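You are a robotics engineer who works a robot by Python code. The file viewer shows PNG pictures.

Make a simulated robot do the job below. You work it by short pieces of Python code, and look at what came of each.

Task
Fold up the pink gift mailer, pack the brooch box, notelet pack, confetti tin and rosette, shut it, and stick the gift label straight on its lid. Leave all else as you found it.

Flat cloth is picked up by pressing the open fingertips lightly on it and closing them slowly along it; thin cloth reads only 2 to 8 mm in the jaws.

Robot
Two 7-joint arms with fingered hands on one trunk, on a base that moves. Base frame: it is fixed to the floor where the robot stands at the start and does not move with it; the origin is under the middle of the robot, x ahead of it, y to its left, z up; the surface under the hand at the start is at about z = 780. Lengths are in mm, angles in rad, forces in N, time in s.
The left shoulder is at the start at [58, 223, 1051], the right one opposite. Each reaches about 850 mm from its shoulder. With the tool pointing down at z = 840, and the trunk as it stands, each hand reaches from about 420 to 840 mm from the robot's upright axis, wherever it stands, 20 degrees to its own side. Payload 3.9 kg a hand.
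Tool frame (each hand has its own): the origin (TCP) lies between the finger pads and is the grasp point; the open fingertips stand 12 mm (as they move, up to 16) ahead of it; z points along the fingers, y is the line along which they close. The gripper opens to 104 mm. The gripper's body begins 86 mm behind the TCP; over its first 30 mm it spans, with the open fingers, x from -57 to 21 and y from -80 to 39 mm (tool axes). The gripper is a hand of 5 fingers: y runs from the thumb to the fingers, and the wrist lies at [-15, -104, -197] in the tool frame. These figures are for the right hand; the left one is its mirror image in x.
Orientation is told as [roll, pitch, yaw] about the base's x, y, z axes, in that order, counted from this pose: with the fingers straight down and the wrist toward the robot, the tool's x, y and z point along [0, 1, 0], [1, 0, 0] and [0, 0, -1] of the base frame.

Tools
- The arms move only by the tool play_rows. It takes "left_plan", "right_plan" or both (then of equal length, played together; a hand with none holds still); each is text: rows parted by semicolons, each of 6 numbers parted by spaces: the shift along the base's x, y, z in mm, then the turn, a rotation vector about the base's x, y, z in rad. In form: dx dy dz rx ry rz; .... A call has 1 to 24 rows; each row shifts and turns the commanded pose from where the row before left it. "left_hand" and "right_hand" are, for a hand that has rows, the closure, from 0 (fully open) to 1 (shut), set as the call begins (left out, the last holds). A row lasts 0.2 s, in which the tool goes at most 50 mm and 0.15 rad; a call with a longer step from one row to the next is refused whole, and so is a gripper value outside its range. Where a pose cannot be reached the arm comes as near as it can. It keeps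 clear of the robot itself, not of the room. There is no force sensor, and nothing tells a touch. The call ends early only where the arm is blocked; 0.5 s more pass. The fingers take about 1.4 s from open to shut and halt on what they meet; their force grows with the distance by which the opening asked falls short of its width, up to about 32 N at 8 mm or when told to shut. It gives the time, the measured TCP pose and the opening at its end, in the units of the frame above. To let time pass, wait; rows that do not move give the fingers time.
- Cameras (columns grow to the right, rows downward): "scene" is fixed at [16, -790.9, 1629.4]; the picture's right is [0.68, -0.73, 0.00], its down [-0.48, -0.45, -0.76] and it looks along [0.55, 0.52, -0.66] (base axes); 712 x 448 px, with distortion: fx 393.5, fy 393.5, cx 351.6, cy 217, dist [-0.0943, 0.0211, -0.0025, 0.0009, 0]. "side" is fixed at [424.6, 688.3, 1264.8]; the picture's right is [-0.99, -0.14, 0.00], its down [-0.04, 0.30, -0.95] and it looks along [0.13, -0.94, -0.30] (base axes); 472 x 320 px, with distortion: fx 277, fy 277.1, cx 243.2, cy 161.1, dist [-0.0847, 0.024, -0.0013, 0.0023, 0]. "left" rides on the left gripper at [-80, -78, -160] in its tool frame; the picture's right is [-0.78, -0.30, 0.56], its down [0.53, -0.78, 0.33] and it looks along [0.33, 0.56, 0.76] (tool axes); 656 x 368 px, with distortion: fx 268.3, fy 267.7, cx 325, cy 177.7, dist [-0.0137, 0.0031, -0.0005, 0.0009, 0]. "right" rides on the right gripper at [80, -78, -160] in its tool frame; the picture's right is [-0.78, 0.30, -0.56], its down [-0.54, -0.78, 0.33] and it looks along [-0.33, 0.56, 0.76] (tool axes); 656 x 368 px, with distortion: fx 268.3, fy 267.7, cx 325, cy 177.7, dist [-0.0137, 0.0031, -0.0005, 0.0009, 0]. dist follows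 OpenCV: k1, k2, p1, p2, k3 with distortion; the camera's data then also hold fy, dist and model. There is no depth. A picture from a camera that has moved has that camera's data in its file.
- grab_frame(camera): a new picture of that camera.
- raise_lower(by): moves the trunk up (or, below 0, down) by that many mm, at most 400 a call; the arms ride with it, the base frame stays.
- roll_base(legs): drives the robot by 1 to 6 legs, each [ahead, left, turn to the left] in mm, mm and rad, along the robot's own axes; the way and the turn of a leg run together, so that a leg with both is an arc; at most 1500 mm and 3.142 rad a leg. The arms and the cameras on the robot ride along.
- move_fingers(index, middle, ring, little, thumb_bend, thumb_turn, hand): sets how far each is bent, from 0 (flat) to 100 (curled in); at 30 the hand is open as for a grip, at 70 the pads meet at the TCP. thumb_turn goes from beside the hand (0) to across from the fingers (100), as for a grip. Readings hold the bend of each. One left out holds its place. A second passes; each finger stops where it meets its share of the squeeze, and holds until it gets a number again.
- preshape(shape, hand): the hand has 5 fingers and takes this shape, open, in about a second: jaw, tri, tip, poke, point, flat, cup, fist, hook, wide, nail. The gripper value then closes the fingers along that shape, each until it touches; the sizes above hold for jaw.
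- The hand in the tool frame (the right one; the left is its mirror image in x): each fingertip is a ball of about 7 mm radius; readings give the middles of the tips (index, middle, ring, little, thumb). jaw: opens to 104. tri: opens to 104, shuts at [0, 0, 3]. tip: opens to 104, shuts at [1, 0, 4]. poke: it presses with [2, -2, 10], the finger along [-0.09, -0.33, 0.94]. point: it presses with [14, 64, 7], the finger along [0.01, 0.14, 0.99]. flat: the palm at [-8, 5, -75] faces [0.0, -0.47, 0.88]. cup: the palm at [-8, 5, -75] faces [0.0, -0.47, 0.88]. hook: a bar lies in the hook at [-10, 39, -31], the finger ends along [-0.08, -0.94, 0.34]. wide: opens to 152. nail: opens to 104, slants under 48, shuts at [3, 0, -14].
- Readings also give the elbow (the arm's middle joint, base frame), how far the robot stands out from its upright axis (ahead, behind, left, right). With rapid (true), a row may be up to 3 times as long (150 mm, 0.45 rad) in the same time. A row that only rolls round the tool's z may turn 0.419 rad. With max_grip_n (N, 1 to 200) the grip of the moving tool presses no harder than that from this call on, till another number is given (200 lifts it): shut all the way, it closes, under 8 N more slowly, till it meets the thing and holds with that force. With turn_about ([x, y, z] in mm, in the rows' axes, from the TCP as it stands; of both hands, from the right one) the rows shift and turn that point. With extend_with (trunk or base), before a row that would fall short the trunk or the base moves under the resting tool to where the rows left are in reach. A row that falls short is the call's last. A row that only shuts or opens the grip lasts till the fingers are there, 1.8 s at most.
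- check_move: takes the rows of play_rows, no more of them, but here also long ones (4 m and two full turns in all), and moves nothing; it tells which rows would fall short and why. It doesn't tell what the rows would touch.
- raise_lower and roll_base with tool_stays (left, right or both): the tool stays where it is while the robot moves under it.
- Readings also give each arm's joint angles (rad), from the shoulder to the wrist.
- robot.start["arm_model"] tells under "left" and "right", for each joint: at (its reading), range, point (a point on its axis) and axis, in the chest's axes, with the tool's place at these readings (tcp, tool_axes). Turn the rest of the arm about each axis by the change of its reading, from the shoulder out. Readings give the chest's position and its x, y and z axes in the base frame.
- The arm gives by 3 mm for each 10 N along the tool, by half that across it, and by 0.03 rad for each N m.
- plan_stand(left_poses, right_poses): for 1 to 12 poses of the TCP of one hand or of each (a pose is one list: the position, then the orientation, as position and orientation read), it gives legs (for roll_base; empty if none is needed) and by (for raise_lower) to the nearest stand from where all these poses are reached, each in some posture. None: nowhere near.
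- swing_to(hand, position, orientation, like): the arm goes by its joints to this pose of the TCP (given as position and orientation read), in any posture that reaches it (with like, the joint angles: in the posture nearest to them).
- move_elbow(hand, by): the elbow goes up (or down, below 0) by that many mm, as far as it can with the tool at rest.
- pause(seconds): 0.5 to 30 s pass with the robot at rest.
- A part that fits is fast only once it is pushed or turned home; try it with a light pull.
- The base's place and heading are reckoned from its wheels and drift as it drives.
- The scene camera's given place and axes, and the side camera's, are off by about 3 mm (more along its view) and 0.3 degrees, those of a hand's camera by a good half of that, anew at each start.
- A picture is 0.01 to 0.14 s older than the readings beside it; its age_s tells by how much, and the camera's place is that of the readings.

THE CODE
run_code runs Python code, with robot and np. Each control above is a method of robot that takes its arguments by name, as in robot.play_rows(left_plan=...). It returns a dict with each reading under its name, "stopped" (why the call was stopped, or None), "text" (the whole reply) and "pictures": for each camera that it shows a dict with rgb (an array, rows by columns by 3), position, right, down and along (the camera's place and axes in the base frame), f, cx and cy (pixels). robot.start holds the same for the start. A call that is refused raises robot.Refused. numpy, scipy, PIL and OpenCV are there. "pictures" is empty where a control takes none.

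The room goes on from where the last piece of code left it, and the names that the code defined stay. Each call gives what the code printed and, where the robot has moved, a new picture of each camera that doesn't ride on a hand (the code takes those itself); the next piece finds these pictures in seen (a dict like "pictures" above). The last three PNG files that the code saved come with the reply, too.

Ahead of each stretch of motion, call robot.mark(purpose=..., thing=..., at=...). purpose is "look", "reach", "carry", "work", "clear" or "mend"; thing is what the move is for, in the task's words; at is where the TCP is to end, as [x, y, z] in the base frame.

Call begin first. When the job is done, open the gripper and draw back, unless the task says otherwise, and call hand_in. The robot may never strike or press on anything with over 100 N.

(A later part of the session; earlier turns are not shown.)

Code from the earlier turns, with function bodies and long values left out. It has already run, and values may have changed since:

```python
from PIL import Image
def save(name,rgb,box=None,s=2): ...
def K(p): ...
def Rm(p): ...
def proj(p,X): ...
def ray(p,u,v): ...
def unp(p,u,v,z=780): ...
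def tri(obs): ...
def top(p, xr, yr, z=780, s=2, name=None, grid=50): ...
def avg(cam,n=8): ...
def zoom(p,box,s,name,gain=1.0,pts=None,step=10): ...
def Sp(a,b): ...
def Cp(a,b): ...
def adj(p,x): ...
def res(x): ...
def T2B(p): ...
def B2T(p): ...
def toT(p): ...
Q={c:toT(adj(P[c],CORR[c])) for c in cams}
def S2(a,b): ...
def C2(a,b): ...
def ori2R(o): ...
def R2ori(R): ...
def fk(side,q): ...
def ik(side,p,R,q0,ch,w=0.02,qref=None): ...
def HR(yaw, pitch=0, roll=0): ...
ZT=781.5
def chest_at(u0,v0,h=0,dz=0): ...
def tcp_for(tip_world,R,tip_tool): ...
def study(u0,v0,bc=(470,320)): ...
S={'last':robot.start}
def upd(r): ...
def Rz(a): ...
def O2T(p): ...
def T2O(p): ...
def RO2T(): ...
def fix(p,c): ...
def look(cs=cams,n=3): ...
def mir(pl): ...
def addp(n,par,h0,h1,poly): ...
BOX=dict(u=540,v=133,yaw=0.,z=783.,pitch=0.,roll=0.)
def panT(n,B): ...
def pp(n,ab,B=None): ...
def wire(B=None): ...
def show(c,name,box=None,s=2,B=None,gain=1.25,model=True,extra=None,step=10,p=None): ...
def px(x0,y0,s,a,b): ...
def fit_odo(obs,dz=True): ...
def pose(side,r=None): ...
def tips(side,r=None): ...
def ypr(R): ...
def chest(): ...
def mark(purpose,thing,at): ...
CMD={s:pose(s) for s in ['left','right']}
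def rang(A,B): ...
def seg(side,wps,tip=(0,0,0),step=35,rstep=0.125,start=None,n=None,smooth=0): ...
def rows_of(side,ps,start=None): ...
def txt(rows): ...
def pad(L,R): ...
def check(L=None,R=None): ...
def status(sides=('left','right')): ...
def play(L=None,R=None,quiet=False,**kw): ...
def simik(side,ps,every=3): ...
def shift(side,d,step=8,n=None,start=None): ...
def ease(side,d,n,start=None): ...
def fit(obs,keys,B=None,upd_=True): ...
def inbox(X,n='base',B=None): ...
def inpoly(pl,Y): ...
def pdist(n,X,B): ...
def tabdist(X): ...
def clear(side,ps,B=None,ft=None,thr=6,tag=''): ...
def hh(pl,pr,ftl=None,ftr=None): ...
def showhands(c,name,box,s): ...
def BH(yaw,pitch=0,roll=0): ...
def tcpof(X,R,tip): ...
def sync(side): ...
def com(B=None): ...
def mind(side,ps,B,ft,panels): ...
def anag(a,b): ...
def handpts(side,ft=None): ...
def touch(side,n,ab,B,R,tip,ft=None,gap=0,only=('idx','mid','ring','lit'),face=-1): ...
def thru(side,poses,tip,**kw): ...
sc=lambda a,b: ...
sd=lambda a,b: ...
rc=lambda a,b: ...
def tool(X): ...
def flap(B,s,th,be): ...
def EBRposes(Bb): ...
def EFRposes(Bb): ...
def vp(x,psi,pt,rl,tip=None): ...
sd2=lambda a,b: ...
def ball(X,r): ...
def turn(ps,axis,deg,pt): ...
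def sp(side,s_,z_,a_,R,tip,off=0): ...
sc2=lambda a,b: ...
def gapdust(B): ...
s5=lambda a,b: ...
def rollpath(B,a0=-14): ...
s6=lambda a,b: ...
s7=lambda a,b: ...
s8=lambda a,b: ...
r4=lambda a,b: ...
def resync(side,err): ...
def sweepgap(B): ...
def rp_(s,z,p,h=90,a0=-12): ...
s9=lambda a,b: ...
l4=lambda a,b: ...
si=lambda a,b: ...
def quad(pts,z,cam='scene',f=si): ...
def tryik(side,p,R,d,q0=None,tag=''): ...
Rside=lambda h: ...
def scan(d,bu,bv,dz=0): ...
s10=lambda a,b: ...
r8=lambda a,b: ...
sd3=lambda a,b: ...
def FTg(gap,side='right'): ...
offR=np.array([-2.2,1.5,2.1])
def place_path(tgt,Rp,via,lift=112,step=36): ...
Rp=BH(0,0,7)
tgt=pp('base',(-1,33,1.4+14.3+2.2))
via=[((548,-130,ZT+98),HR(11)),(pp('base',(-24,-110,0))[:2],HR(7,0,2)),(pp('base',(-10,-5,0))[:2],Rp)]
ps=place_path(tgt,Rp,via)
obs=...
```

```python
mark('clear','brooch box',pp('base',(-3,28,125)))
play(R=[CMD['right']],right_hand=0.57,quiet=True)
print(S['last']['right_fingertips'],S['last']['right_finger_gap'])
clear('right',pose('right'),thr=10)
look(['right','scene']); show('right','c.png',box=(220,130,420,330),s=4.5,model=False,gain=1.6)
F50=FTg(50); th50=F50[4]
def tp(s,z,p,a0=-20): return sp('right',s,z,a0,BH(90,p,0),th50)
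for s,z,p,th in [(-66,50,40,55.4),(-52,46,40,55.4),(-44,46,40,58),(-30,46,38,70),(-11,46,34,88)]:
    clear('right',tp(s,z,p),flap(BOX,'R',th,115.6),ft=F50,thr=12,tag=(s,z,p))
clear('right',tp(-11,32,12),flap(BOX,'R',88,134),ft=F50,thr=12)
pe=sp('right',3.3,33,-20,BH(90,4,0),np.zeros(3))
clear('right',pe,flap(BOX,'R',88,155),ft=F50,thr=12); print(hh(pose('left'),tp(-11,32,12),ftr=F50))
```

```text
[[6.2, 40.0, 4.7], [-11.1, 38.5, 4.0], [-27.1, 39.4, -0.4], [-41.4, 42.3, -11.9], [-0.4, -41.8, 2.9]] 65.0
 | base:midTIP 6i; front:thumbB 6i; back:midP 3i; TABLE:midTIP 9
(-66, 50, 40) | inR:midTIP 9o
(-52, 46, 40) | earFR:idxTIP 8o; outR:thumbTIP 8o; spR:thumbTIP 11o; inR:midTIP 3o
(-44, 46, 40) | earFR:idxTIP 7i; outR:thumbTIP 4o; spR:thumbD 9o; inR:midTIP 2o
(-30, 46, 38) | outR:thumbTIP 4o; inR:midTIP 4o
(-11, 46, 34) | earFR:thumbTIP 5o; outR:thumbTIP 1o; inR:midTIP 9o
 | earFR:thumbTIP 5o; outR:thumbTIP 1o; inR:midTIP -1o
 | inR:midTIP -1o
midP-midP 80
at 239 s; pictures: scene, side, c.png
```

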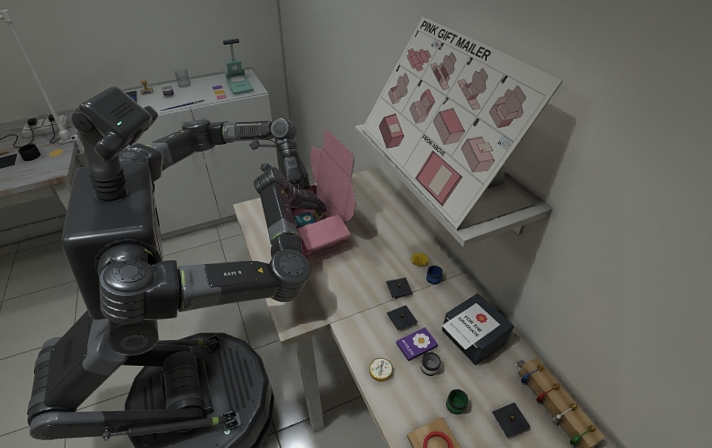

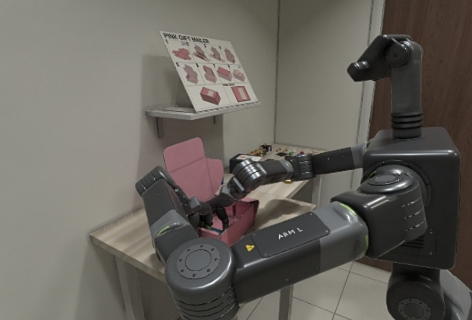

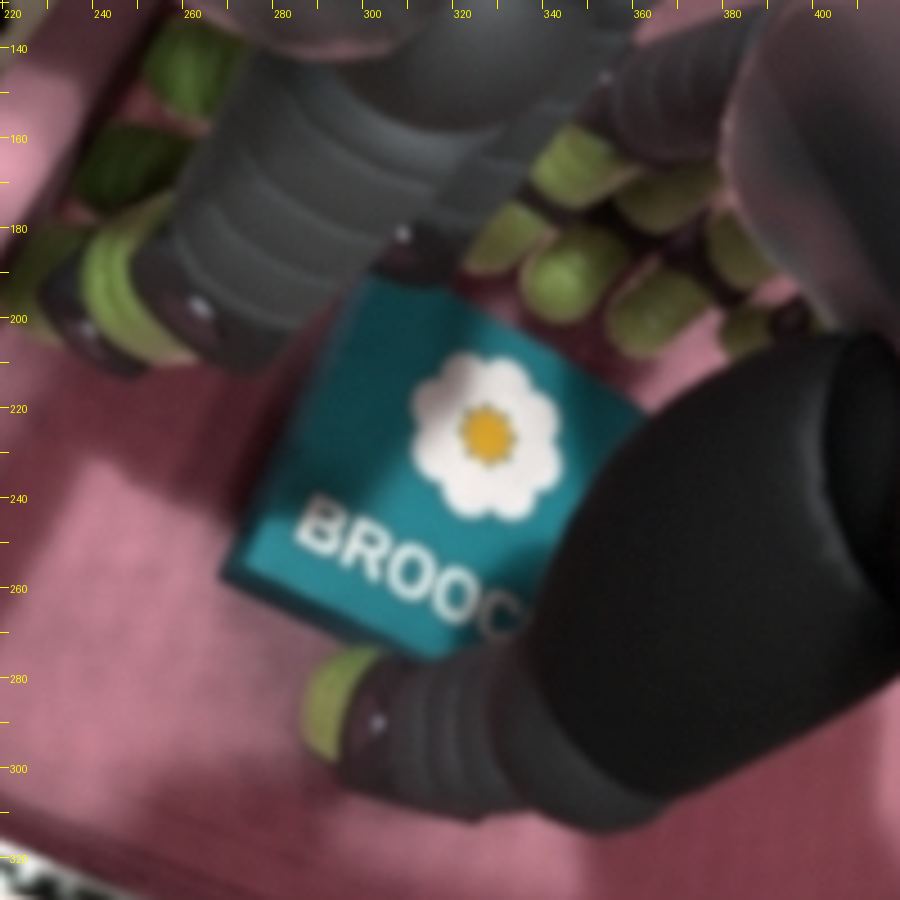

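```python
offR=np.array([-1.8,1.2,2.3])
def tp(s,z,p,a0=-20): return sp('right',s,z,a0,BH(90,p,0),th50,offR)
p0,Ra=CMD['right']
wA=[(pp('base',(-3,30,50))-offR,Ra),(pp('base',(-5,20,105))-offR,BH(0,0,5)),(pp('base',(-26,-40,132))-offR,BH(22,6,2))]
pA=seg('right',wA,step=32,smooth=0.6)
wB=[(pp('base',(-32,-110,130))-offR,BH(55,20,0)),tp(-78,72,40,-24),tp(-70,52,40)]
pB=seg('right',wB,start=pA[-1],step=32,smooth=0.7)
wC=[tp(-50,47,40),tp(-30,47,38),tp(-11.5,46,34)]
pC=thru('right',wC,th50,start=pB[-1],step=14,smooth=0.4)
wD=[tp(-11.5,34,14),sp('right',12,34,-20,BH(90,7,0),np.zeros(3),offR)]
pD=thru('right',wD,th50,start=pC[-1],step=8,rstep=0.085,smooth=0.4)
print(len(pA),len(pB),len(pC),len(pD))
for k,p in enumerate(pA+pB): clear('right',(p[0]+offR,p[1]),ft=FTg(65),thr=14,tag='%d %s'%(k,hh(pose('left'),(p[0]+offR,p[1]))))
check(R=pA+pB+pC+pD); simik('right',pA+pB+pC+pD,5)
```

```text
6 12 5 6
0 litP-idxP 22 | front:thumbB 7i; back:midP 9i; lid:midP 9i
1 ringP-idxTIP 25 | 
2 ringP-idxTIP 36 | 
3 ringP-idxTIP 49 | 
4 ringP-idxTIP 64 | 
5 ringP-idxTIP 81 | 
6 ringP-idxTIP 91 | 
7 midP-idxTIP 100 | 
8 midP-idxTIP 110 | 
9 midP-idxTIP 121 | 
10 midP-idxTIP 132 | 
11 midP-idxTIP 140 | 
12 midP-idxTIP 147 | 
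13 midP-idxTIP 154 | 
14 midP-idxTIP 162 | 
15 midP-idxTIP 171 | 
16 midP-idxTIP 178 | 
17 midP-idxTIP 171 | 
every row is in reach
right fingertips at the last pose, as now bent (base frame): [[573.0, -93.0, 819.0], [589.0, -99.0, 818.0], [604.0, -104.0, 823.0], [619.0, -108.0, 835.0], [553.0, -171.0, 810.0]]
0 [ 1.42  0.02 -1.3   1.59  0.63 -1.58  1.36] 0.0 elbow [ 430. -118.  955.] wrist [ 473.  174. 1024.]
5 [ 1.51  0.3  -1.18  1.9   0.83 -1.51  0.99] 0.0 elbow [ 429. -207.  989.] wrist [ 456.   74. 1097.]
10 [ 1.34  0.69 -1.05  2.01  1.19 -0.96  0.23] 0.0 elbow [ 365. -323.  961.] wrist [ 484.  -63. 1062.]
15 [ 1.04  0.67 -0.74  1.62  2.04 -1.08 -0.97] 0.0 elbow [ 331. -322.  895.] wrist [ 575. -163.  982.]
20 [ 1.03  0.53 -0.76  1.45  2.08 -1.17 -1.17] 0.0 elbow [ 347. -283.  876.] wrist [ 602. -133.  940.]
25 [ 1.2   0.48 -0.96  1.5   1.82 -1.17 -0.91] 0.0 elbow [ 380. -266.  911.] wrist [596. -66. 981.]
28 [ 1.3   0.44 -1.08  1.49  1.67 -1.24 -0.77] 0.0 elbow [ 396. -254.  934.] wrist [593. -33. 998.]
at 239 s; pictures: scene, side
```

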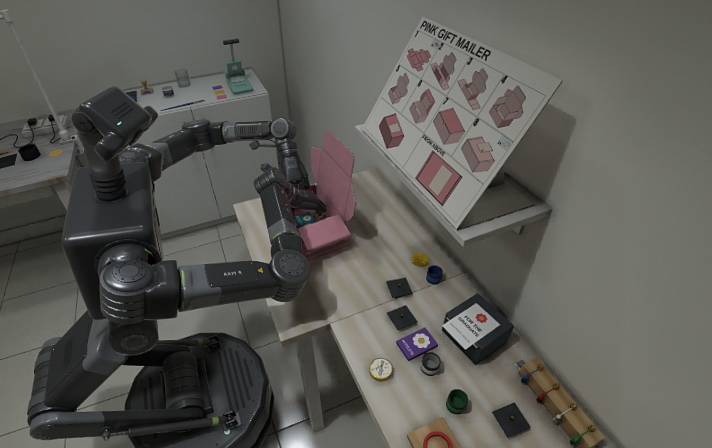

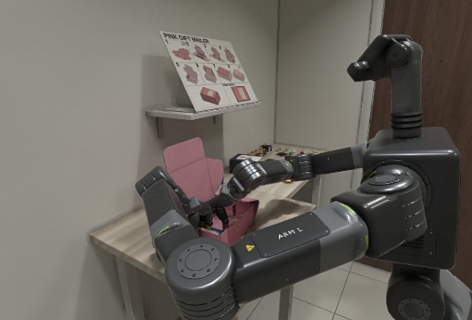

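```python
play(R=pA,quiet=True)
mark('mend','pink gift mailer right side wall (sprang open)',pC[-1][0])
play(ease('left',(0,0,-4.5),4),pB+pC,right_hand=0.67,max_grip_n=200)
print([inbox(t).round(1) for t in tips('right')])
look()
Bk=flap(BOX,'R',88,116)
show('scene','a.png',box=(260,170,380,290),s=8,B=Bk)
show('left','b.png',box=(170,0,400,200),s=4.5,B=Bk,gain=1.5)
show('right','c.png',s=1.5,B=Bk)
```

```text
left tcp [556.4 294.8 833.5] [-94.8   3.8   0.1] err [-0.   1.5  5.2] [-0.1 -0.2  0.2] q [ 1.41  0.91 -1.17  1.56  2.   -1.35 -1.1 ] gap 2.5 bend [70.0, 70.0, 71.0, 72.0, 67.0, 100.0]
   tips [[549.0, 287.0, 831.1], [565.1, 286.8, 829.8], [582.6, 286.9, 834.6], [597.1, 289.9, 847.5], [557.2, 305.5, 829.6]]
right tcp [566.7  94.8 850.7] [94.6 34.3  0.2] err [-1.1  0.   3. ] [ 0.2  0.2 -0.1] q [ 1.13  0.53 -0.92  1.49  2.06 -1.07 -1.09] gap 50.5 bend [51.0, 51.0, 51.0, 51.0, 50.0, 100.0]
   tips [[558.5, 122.7, 866.0], [575.4, 124.3, 865.0], [591.3, 123.9, 869.8], [607.8, 120.3, 880.4], [569.2, 67.9, 829.8]]
[array([-24.9, -68.6,  83. ]), array([ -8. , -68.5,  82. ]), array([  7.8, -70.2,  86.8]), array([ 24. , -75.2,  97.4]), array([ -18.8, -124.2,   46.8])]
at 245 s; pictures: scene, side, a.png, b.png, c.png
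```

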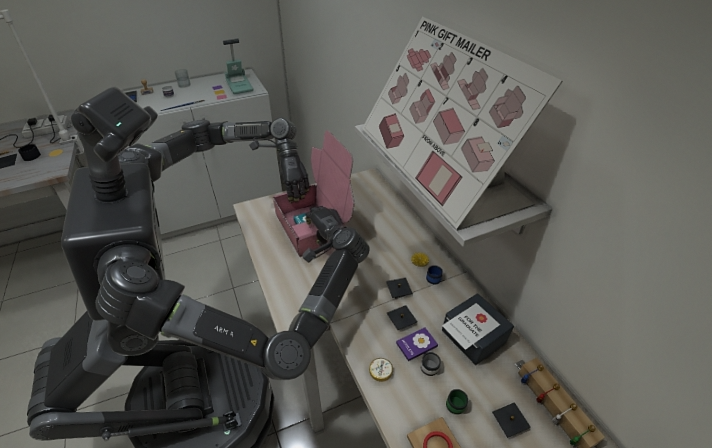

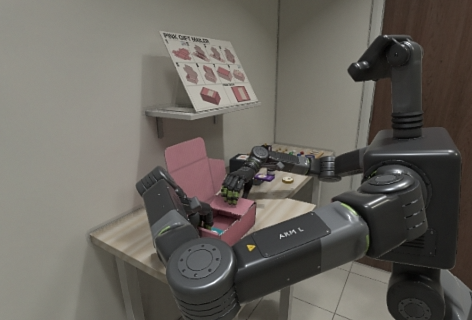

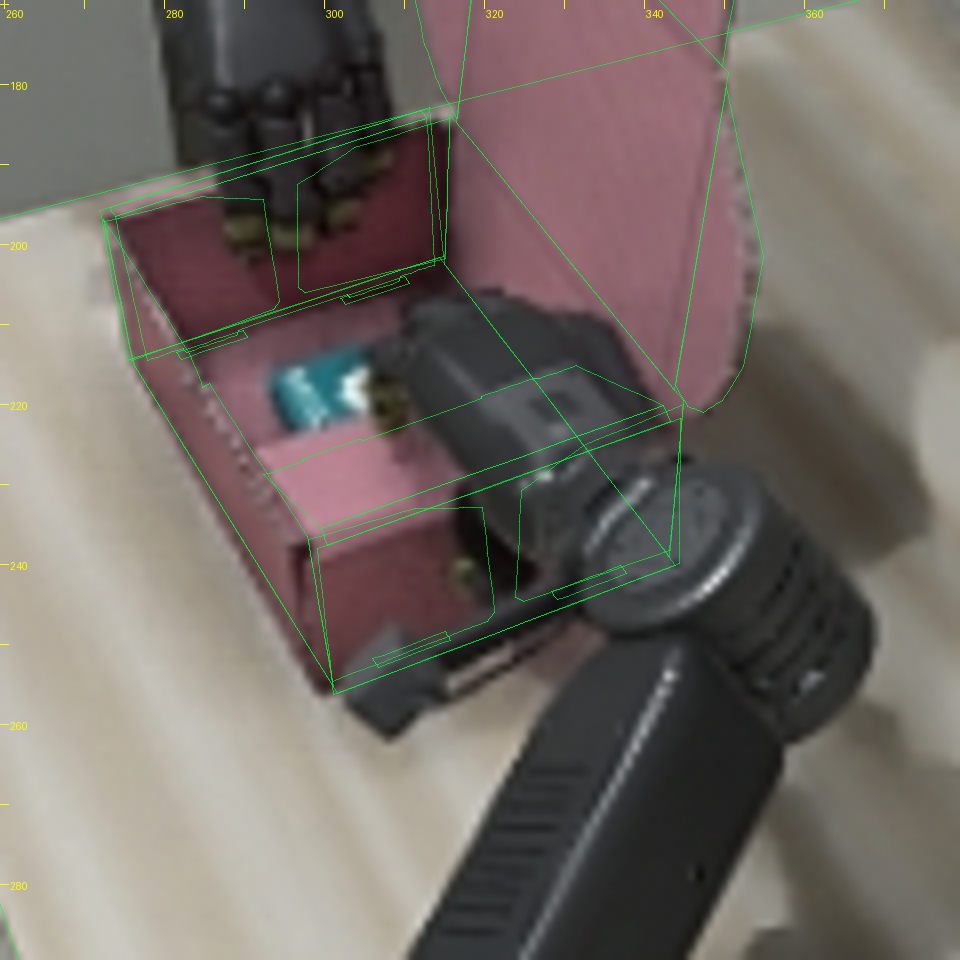

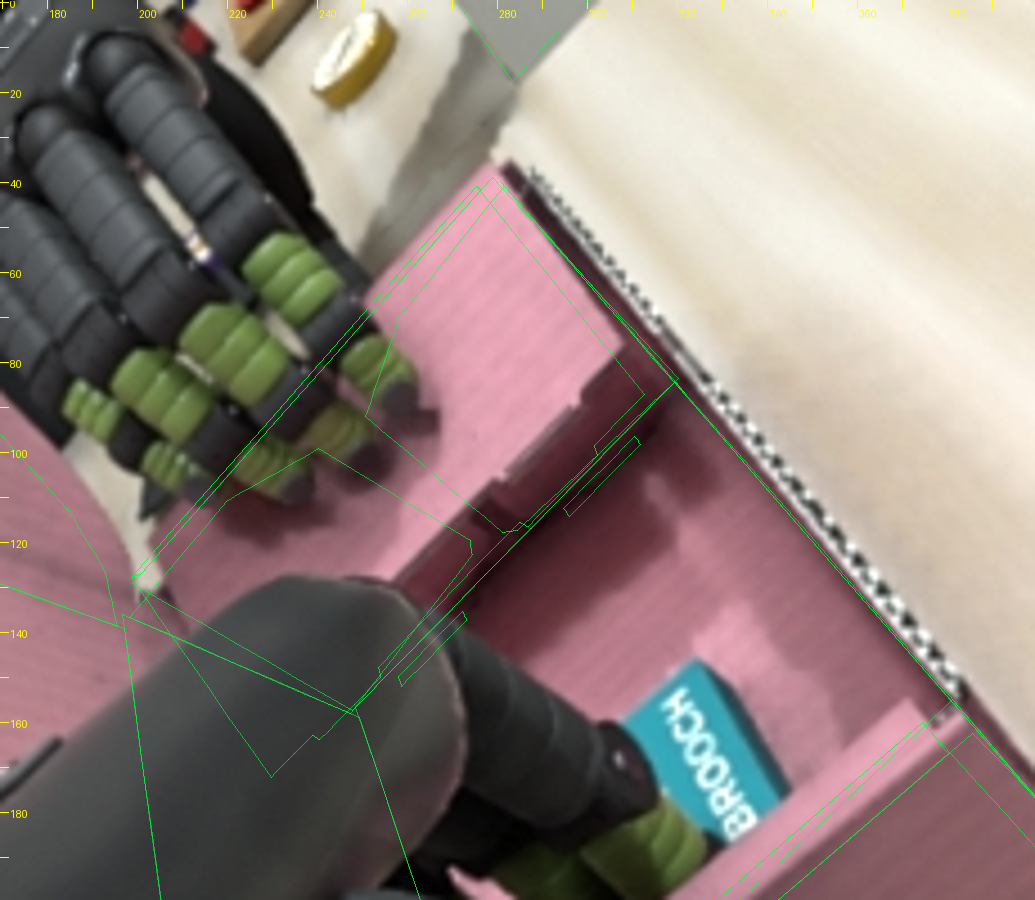

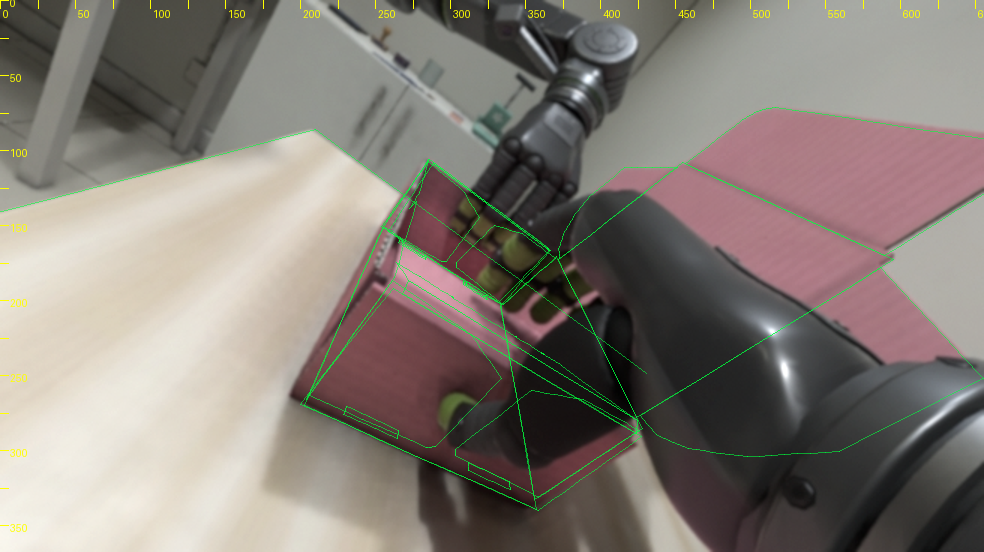

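```python
s11=lambda a,b:px(260,170,8,a,b)
BOX.update(outR=82)
obs=[('scene',s11(322,694),'outR',(-73,-109.5,-1.4)),('scene',s11(102,213),'outL',(-73,187,-1.4)),('scene',s11(450,108),'outL',(73,187,0)),('right',rc(291,397),'outR',(-73,-109.5,-1.4)),('right',rc(373,284),'outR',(-73,-187,-1.4)),('right',rc(636,443),'outR',(73,-187,-1.4)),('right',rc(429,160),'outL',(-73,187,0)),('left',l4(622,346),'inR',(-66,-269,-1.4)),('left',l4(495,165),'outR',(-69,-187,0)),('scene',s11(255,447),'inR',(-66,-269,-1.4))]
fit(obs,['u','v','yaw','outR','inR'])
print([inbox(t).round(1) for t in tips('right')],S['last']['right_fingertips'])
show('right','c.png',s=1.5)
```

```text
{'u': 574.4, 'v': 193.3, 'yaw': 3.2, 'outR': 85.1, 'inR': 50.7} res [-0.7, 0.6, -0.6, -0.9, -2.4, 0.3, -1.9, -0.3, 2.4, -0.1, 1.4, 0.5, 0.6, -0.8, 0.2, -0.1, 0.6, 0.8, -1.0, -0.1]
[array([-19.8, -69.6,  83. ]), array([ -2.9, -69. ,  82. ]), array([ 13. , -70.2,  86.8]), array([ 29.3, -74.7,  97.4]), array([ -12.1, -124.9,   46.8])] [[5.9, 32.1, 3.4], [-11.0, 31.7, 4.3], [-26.8, 33.1, -0.7], [-43.0, 35.0, -12.3], [-0.4, -34.1, 2.0]]
at 245 s; pictures: c.png
```

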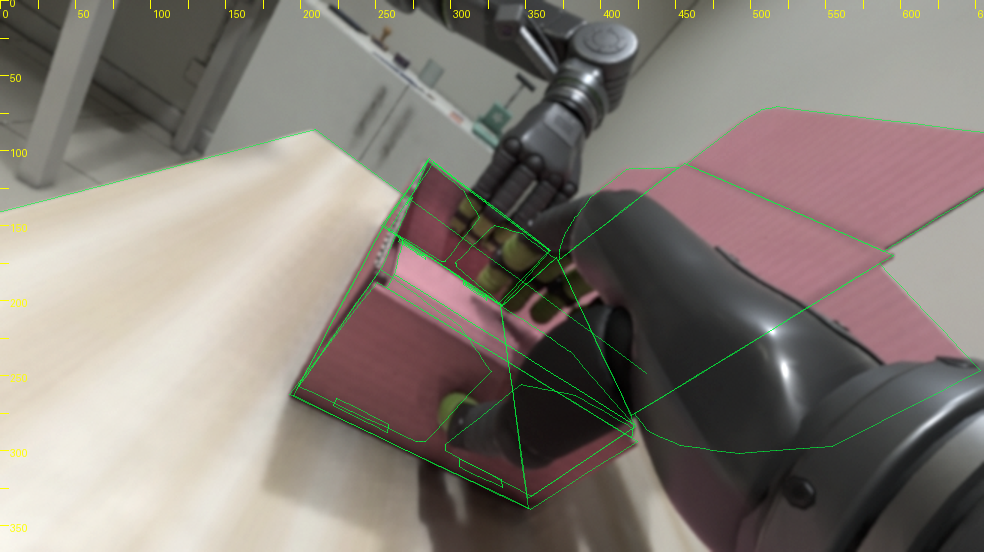

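```python
offR=np.array([-1.2,0.3,2.6]); th50=np.array([-0.4,-33.8,2.5])
def tp(s,z,p,a0=-13): return sp('right',s,z,a0,BH(90,p,0),th50,offR)
wD=[tp(-11,44,31),tp(-10.5,33,14),sp('right',10,33,-13,BH(90,6,0),np.zeros(3),offR)]
pD=thru('right',wD,th50,step=8,rstep=0.085,smooth=0.4)
pe=sp('right',3.5,33,-13,BH(90,3,0),np.zeros(3),offR)
pD+=[pe]
mark('mend','pink gift mailer right inner wall (tabs back into slots)',pe[0])
play(R=pD,quiet=True)
print([inbox(t).round(1) for t in tips('right')])
play(R=[pe],right_hand=1.0,max_grip_n=200)
print([inbox(t).round(1) for t in tips('right')],S['last']['right_fingertips'])
look()
BOX.update(outR=90,spR=90,inR=90)
show('left','b.png',box=(170,0,400,200),s=4.5,gain=1.6,model=False)
show('right','c.png',s=1.5)
```

```text
[array([-18.8, -72.5,  30.5]), array([ -1.6, -72.8,  29.7]), array([ 14.1, -72.8,  35.4]), array([ 30.2, -71.5,  47.1]), array([ -12.9, -137.5,   27.6])]
left tcp [556.9 297.7 833.1] [-94.4   3.9   0. ] err [0.5 4.4 4.8] [-0.2 -0.   0.6] q [ 1.41  0.92 -1.17  1.55  2.   -1.35 -1.1 ] gap 2.7 bend [70.0, 70.0, 71.0, 72.0, 67.0, 100.0]
   tips [[550.1, 290.2, 830.4], [568.2, 290.4, 829.2], [583.2, 290.0, 834.2], [597.7, 293.2, 847.0], [557.6, 308.4, 829.2]]
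right tcp [568.6  80.9 815.2] [92.7  2.8  0. ] err [ 0.  -5.6  1.8] [-0.2 -0.  -0.5] q [ 1.41  0.48 -1.22  1.52  1.7  -1.19 -0.7 ] gap 22.1 bend [63.0, 62.0, 60.0, 56.0, 77.0, 100.0]
   tips [[562.5, 98.9, 814.7], [578.4, 100.0, 815.0], [594.5, 103.6, 817.4], [609.2, 110.3, 828.5], [568.3, 80.6, 816.5]]
[array([-17.1, -93.6,  31.7]), array([ -1.2, -93.4,  32. ]), array([ 15.1, -90.7,  34.4]), array([ 30.1, -84.8,  45.5]), array([ -12.4, -112.2,   33.5])] [[5.2, 18.2, 1.4], [-10.7, 18.6, 1.1], [-27.0, 21.6, -1.2], [-42.0, 28.1, -12.0], [0.3, -0.2, -1.3]]
at 249 s; pictures: scene, side, b.png, c.png
```

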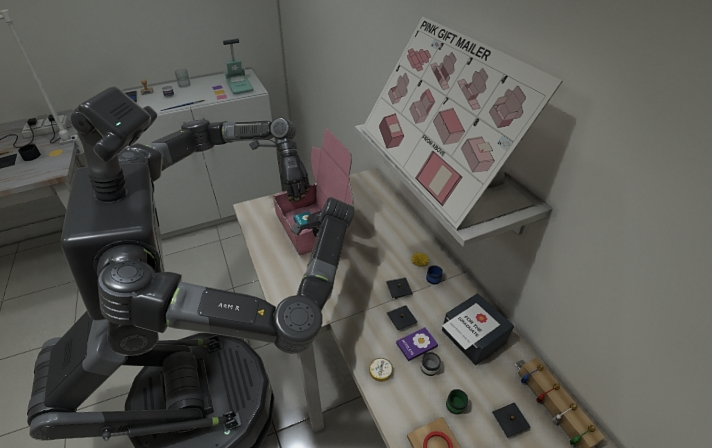

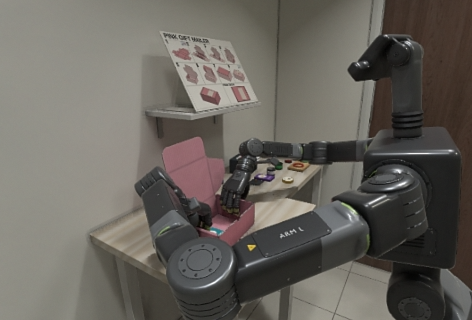

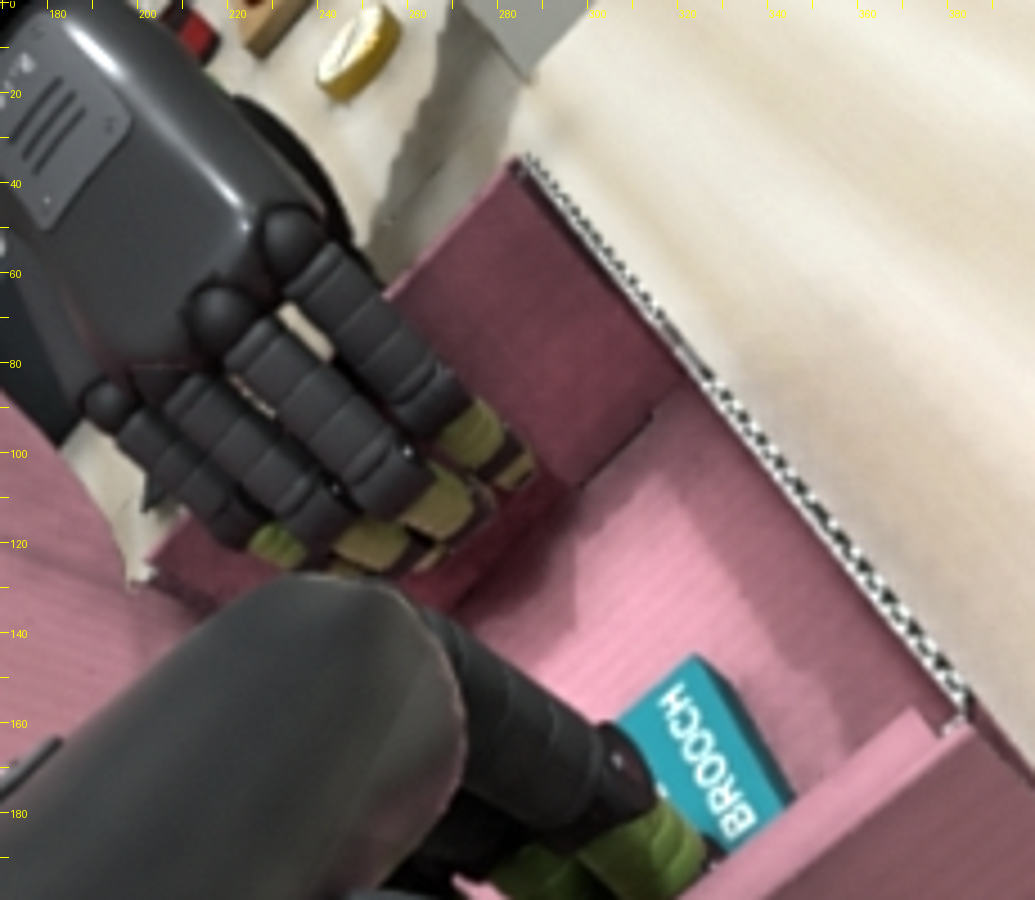

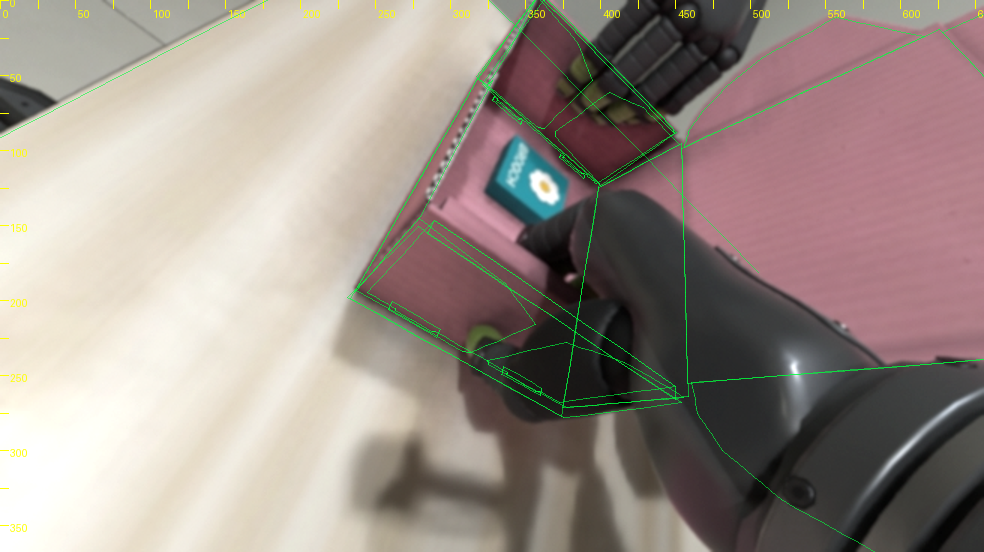

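```python
bdir=pp('base',(0,1,0))-pp('base',(0,0,0))
ps=ease('right',-bdir*8+[0,0,-1],3); ps+=ease('right',[0,0,-5],3,start=ps[-1]); ps+=[ps[-1]]
mark('mend','pink gift mailer right inner wall (press home)',ps[-1][0])
play(R=ps)
print([inbox(t).round(1) for t in tips('right')],S['last']['right_fingertips'])
look()
show('left','b.png',box=(250,20,350,140),s=8,gain=1.8,model=False)
show('right','c.png',s=1.5)
```

```text
left tcp [558.6 297.3 833. ] [-94.6   4.1   0. ] err [2.2 3.9 4.7] [-0.4 -0.   0.4] q [ 1.41  0.92 -1.17  1.55  2.   -1.35 -1.1 ] gap 2.5 bend [70.0, 70.0, 71.0, 72.0, 67.0, 100.0]
   tips [[553.5, 289.3, 830.2], [569.8, 288.6, 829.8], [584.6, 290.1, 833.0], [599.9, 291.7, 846.9], [559.4, 307.9, 829.0]]
right tcp [567.8  79.4 810.9] [93.2  3.2 -0.2] err [-1.2  0.9  3.5] [ 0.2 -0.2 -0. ] q [ 1.4   0.48 -1.22  1.52  1.7  -1.19 -0.72] gap 15.1 bend [62.0, 62.0, 61.0, 62.0, 74.0, 100.0]
   tips [[560.6, 97.9, 809.4], [578.2, 99.9, 810.4], [593.3, 101.0, 812.2], [608.6, 100.8, 825.2], [567.0, 79.9, 810.8]]
[array([-19.1, -94.5,  26.4]), array([ -1.4, -93.4,  27.4]), array([ 13.7, -93.2,  29.2]), array([ 29. , -94.3,  42.2]), array([ -13.8, -112.8,   27.8])] [[6.2, 18.8, 2.5], [-11.5, 19.9, 1.6], [-26.7, 20.2, -0.1], [-42.0, 19.9, -13.1], [0.8, 0.6, 0.1]]
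at 251 s; pictures: scene, side, b.png, c.png
```

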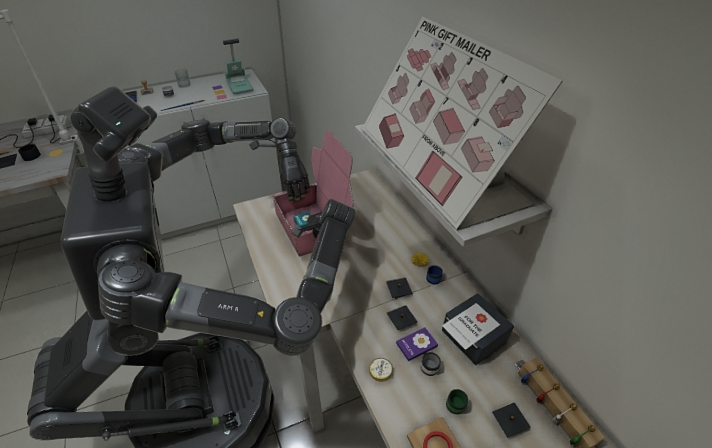

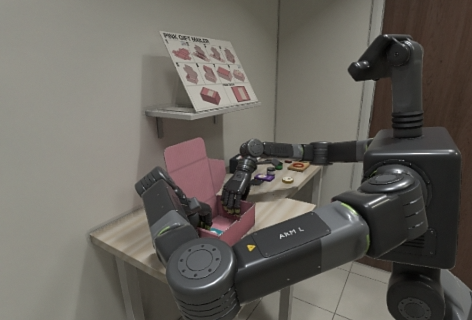

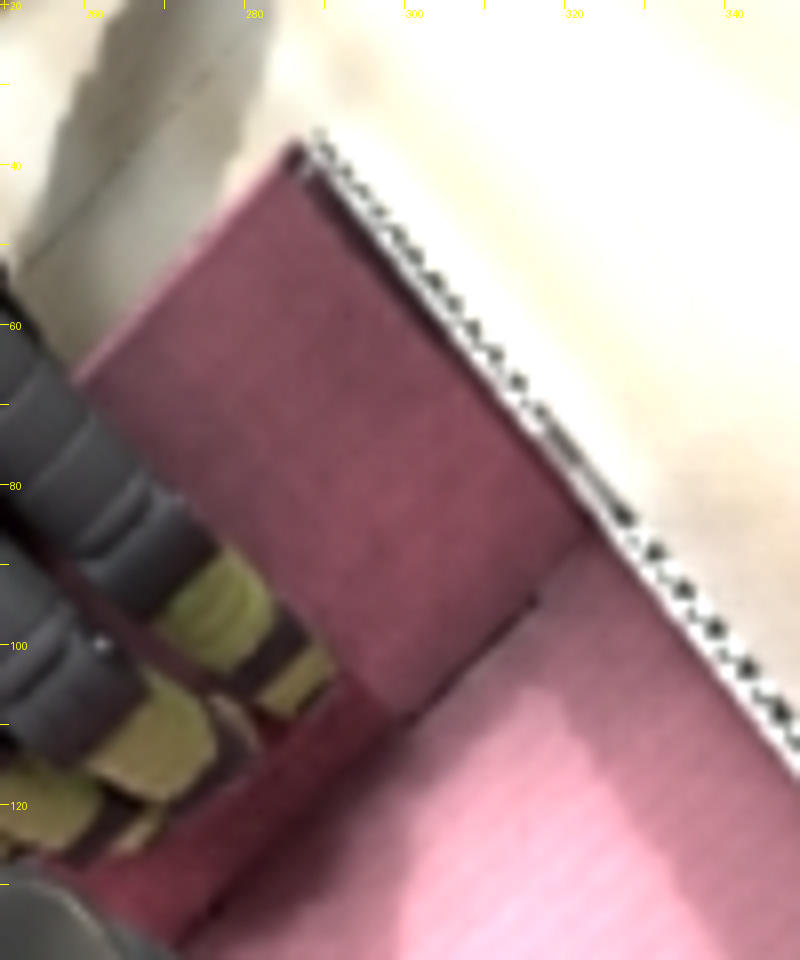

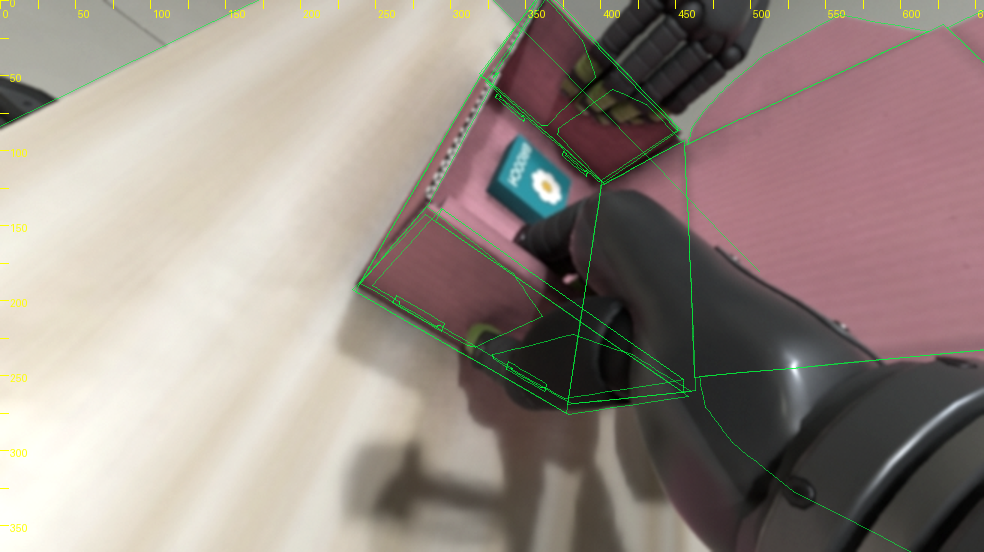

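```python
ps=ease('right',[0,0,-5.5],3); ps+=[ps[-1]]
play(R=ps)
print([inbox(t).round(1) for t in tips('right')],S['last']['right_fingertips'])
look(n=5)
show('left','b.png',box=(250,20,350,140),s=8,gain=1.8,model=False)
show('right','c.png',box=(260,0,420,160),s=6,gain=1.6,model=False)
```

```text
left tcp [558.7 297.3 833. ] [-94.7   4.    0.1] err [2.3 4.  4.7] [-0.3 -0.1  0.4] q [ 1.41  0.91 -1.17  1.55  2.   -1.35 -1.11] gap 2.5 bend [70.0, 70.0, 71.0, 72.0, 67.0, 100.0]
   tips [[552.2, 289.0, 830.6], [569.2, 288.9, 829.7], [586.1, 290.5, 834.3], [601.6, 291.1, 846.9], [559.5, 307.9, 829.1]]
right tcp [567.7  79.8 810.4] [93.1  3.3 -0.3] err [-1.3  1.3  8.5] [ 0.3 -0.3 -0.1] q [ 1.39  0.49 -1.21  1.52  1.7  -1.18 -0.72] gap 15.4 bend [62.0, 62.0, 61.0, 62.0, 74.0, 100.0]
   tips [[559.8, 98.7, 808.4], [577.8, 99.4, 809.4], [593.3, 101.3, 811.8], [608.6, 101.1, 824.8], [566.9, 80.3, 810.3]]
[array([-19.8, -93.6,  25.4]), array([ -1.8, -93.9,  26.4]), array([ 13.7, -92.9,  28.8]), array([ 29. , -94. ,  41.8]), array([ -13.8, -112.4,   27.3])] [[6.9, 19.2, 3.1], [-11.1, 19.0, 2.2], [-26.7, 20.2, -0.1], [-42.0, 19.9, -13.1], [0.8, 0.6, 0.1]]
at 252 s; pictures: scene, side, b.png, c.png
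```

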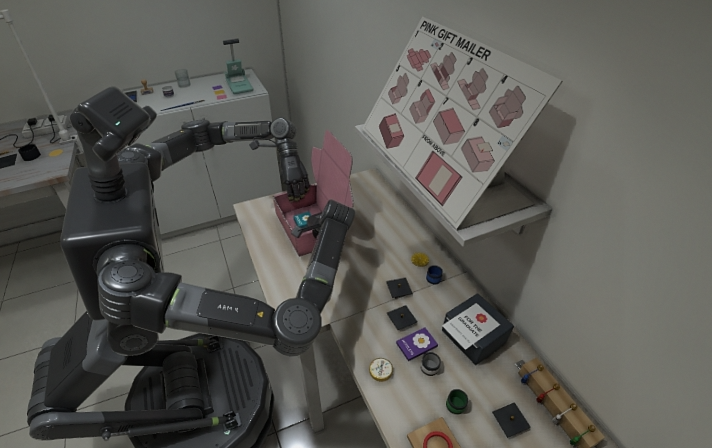

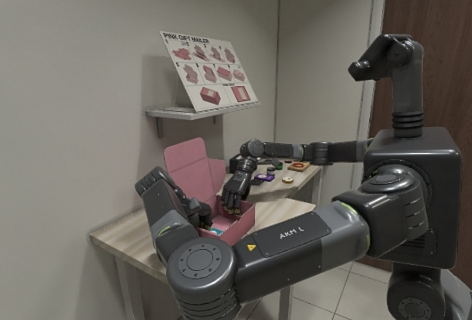

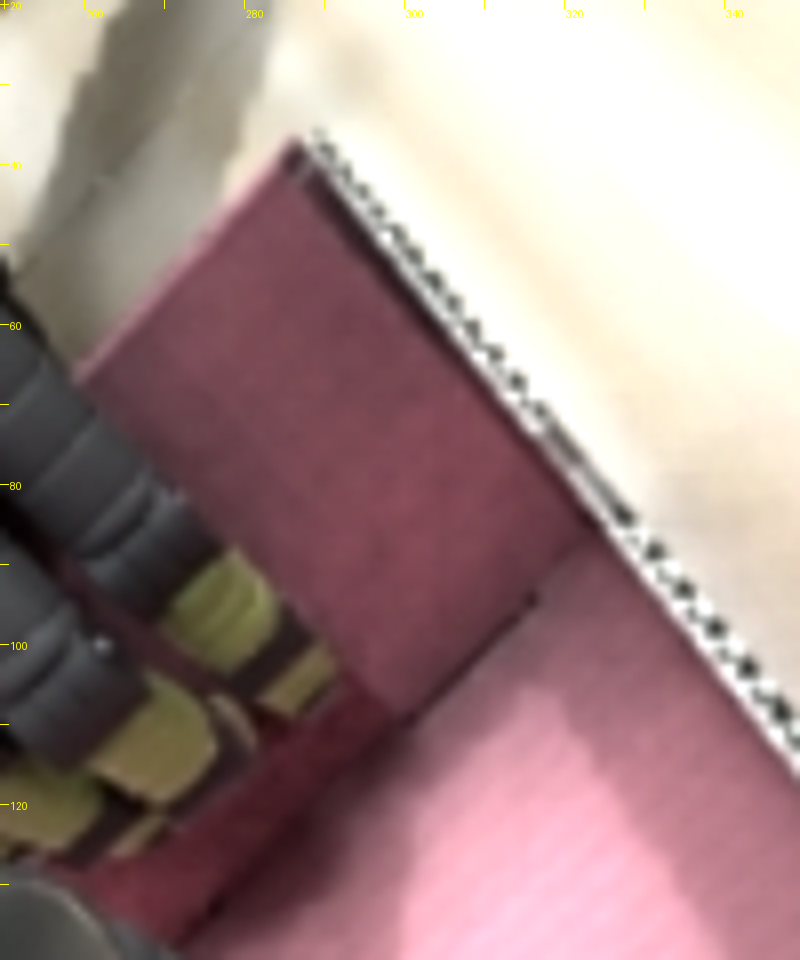

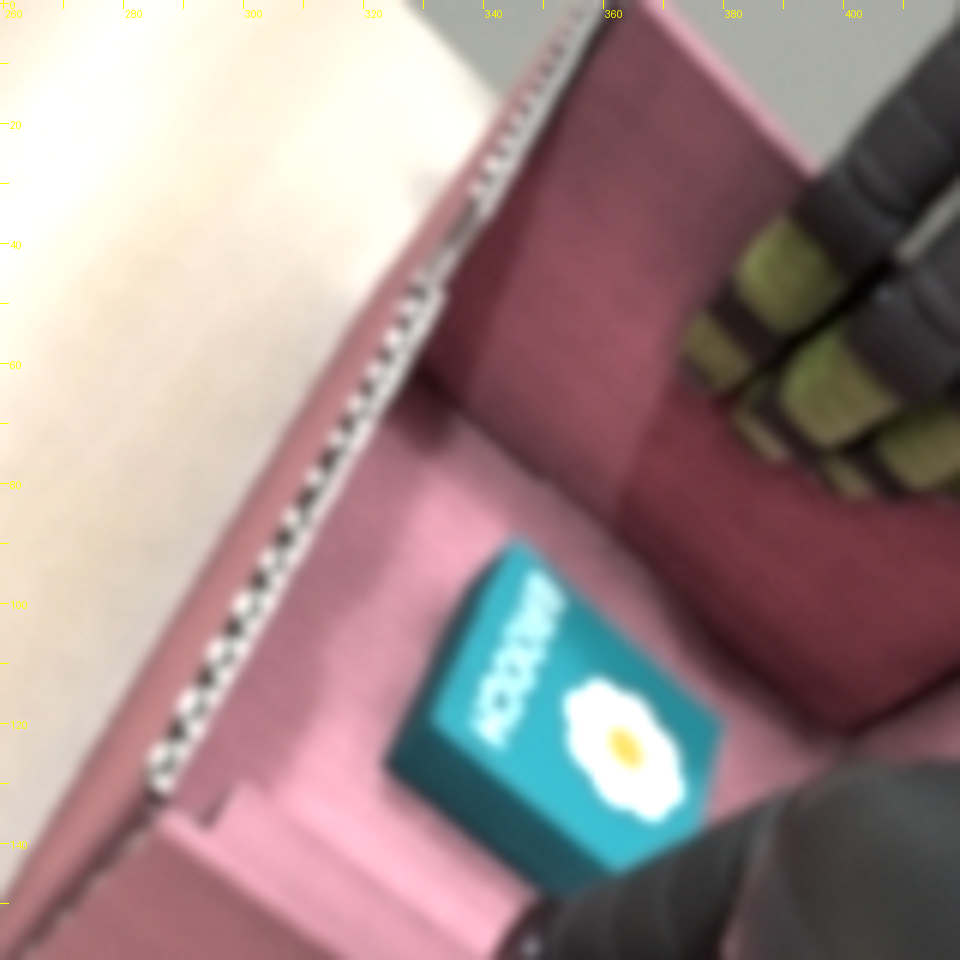

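```python
HL={}
HL['pinch']=Q['left']
ps=ease('right',[0,0,4.0],2); ps+=[ps[-1]]*3
play(R=ps,right_hand=1.0,max_grip_n=3)
print([inbox(t).round(1) for t in tips('right')],S['last']['right_fingertips'])
look(n=5); HL['light']=Q['left']
show('left','b.png',box=(250,20,350,140),s=8,gain=1.8,model=False)
show('right','c.png',box=(260,0,420,160),s=6,gain=1.6,model=False)
```

```text
left tcp [558.7 297.1 833. ] [-94.7   4.    0.1] err [2.3 3.8 4.7] [-0.4 -0.1  0.3] q [ 1.41  0.91 -1.17  1.55  2.   -1.35 -1.1 ] gap 2.5 bend [70.0, 70.0, 71.0, 72.0, 67.0, 100.0]
   tips [[552.2, 288.8, 830.6], [569.1, 288.7, 829.7], [586.1, 290.3, 834.3], [600.9, 291.0, 846.6], [559.5, 307.7, 829.0]]
right tcp [567.6  80.6 809.1] [93.   3.  -0.1] err [-1.4  2.1  3.2] [ 0.  -0.1 -0.2] q [ 1.39  0.48 -1.22  1.52  1.69 -1.19 -0.71] gap 12.7 bend [60.0, 59.0, 60.0, 61.0, 74.0, 100.0]
   tips [[560.8, 100.0, 806.5], [577.4, 103.9, 806.2], [594.7, 102.7, 810.9], [608.3, 103.0, 823.3], [568.1, 77.9, 807.8]]
[array([-18.8, -92.4,  23.5]), array([ -2. , -89.4,  23.2]), array([ 15.2, -91.5,  27.9]), array([ 28.8, -92.1,  40.3]), array([ -12.7, -114.9,   24.8])] [[5.8, 19.6, 3.6], [-11.0, 22.6, 4.1], [-28.2, 20.8, -0.6], [-41.8, 21.0, -13.0], [-0.4, -2.8, 1.2]]
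at 253 s; pictures: scene, side, b.png, c.png
```

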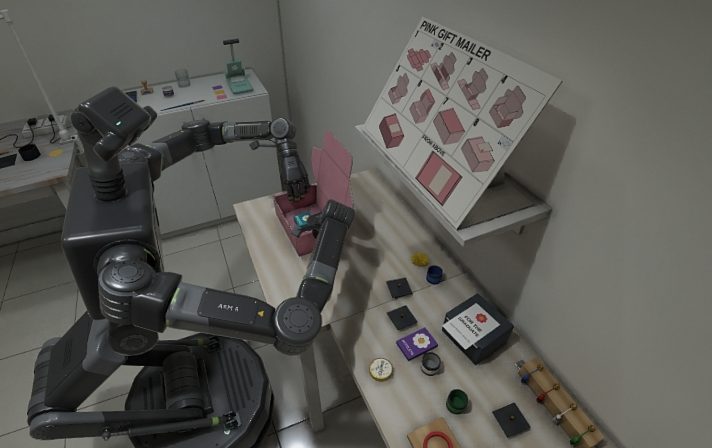

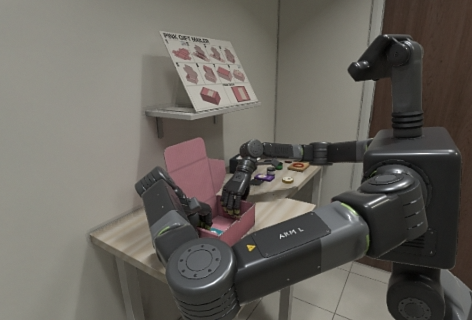

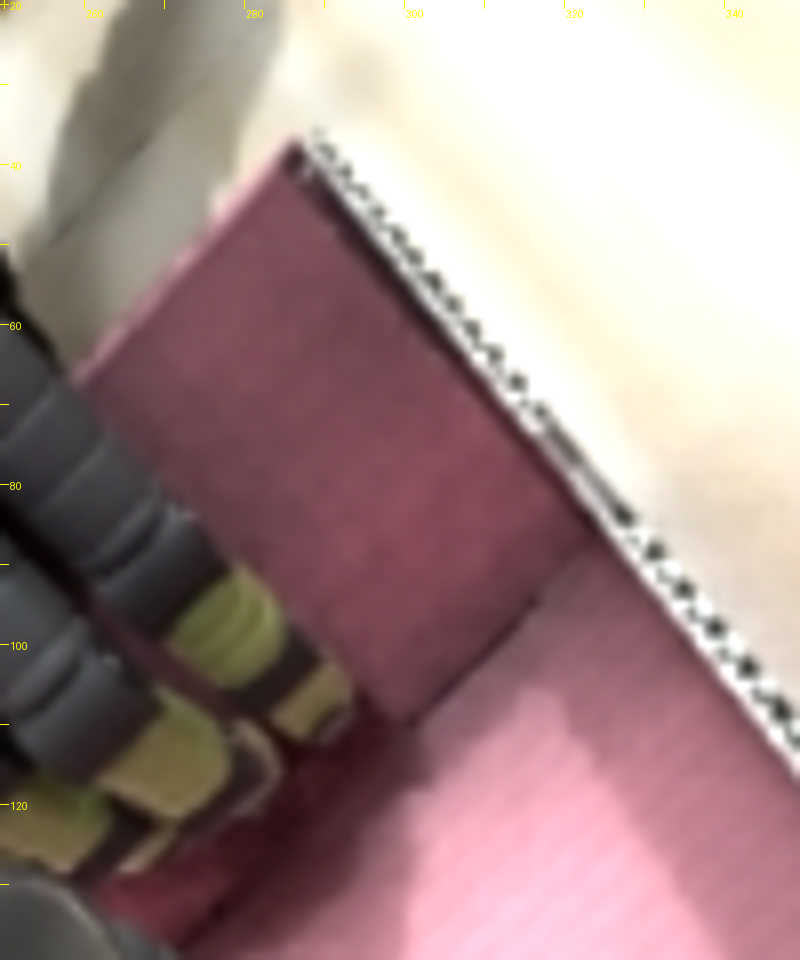

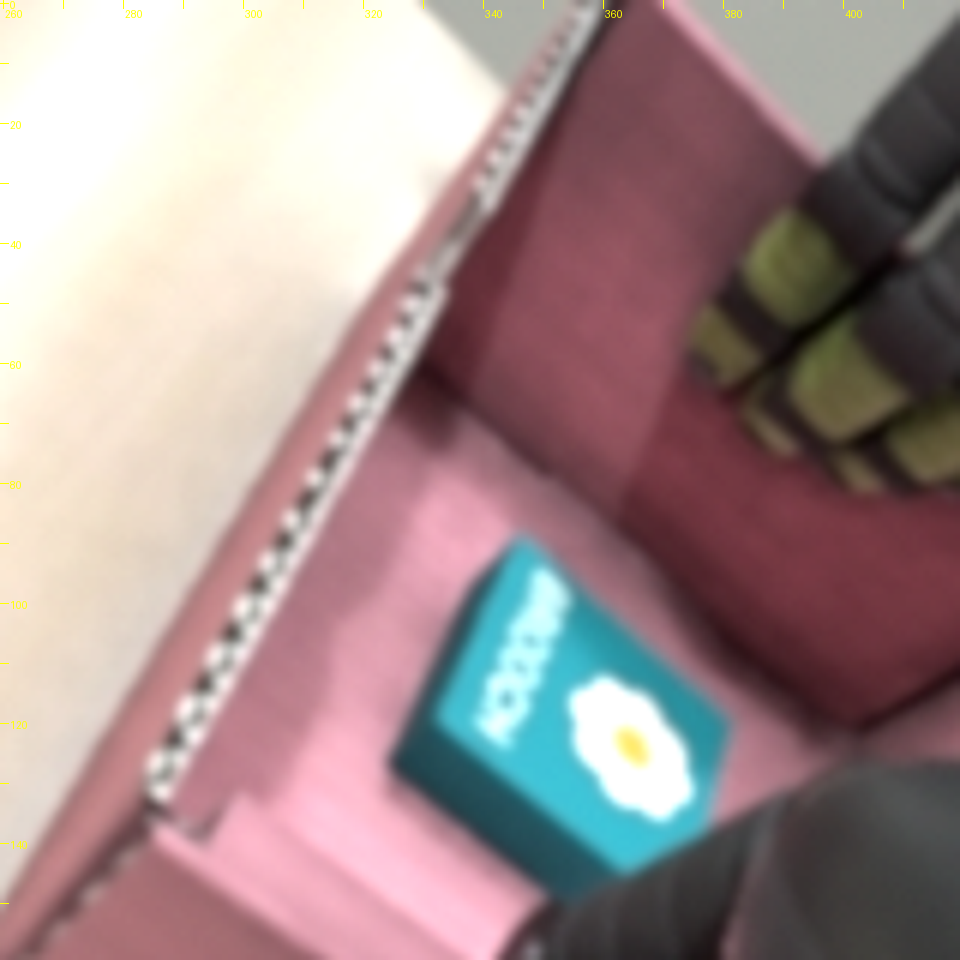

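```python
play(R=[CMD['right']],right_hand=0.74,quiet=True)
print(S['last']['right_fingertips'],S['last']['clock'])
look(['left','right'],n=5); HL['open']=Q['left']
upd(robot.pause(seconds=4)); print(S['last']['clock'])
look(['left','right'],n=5); HL['open2']=Q['left']
ims=[zoom(HL[k],(285,70,335,125),9,'t.png',1.9) for k in ('pinch','light','open','open2')]
W=Image.new('RGB',(ims[0].width*2,ims[0].height*2))
for i,im in enumerate(ims): W.paste(im,((i%2)*im.width,(i//2)*im.height))
show('right','c.png',box=(260,0,420,160),s=6,gain=1.6,model=False)
show('left','a.png',box=(170,0,400,200),s=4.5,gain=1.6,model=False)
W.save('b.png')
```

```text
[[6.4, 26.7, 2.9], [-11.6, 25.9, 3.2], [-28.3, 27.3, 0.2], [-42.1, 29.8, -12.0], [0.7, -27.6, 2.9]] 254.4
258.4
at 258 s; pictures: scene, side, c.png, a.png, b.png
```

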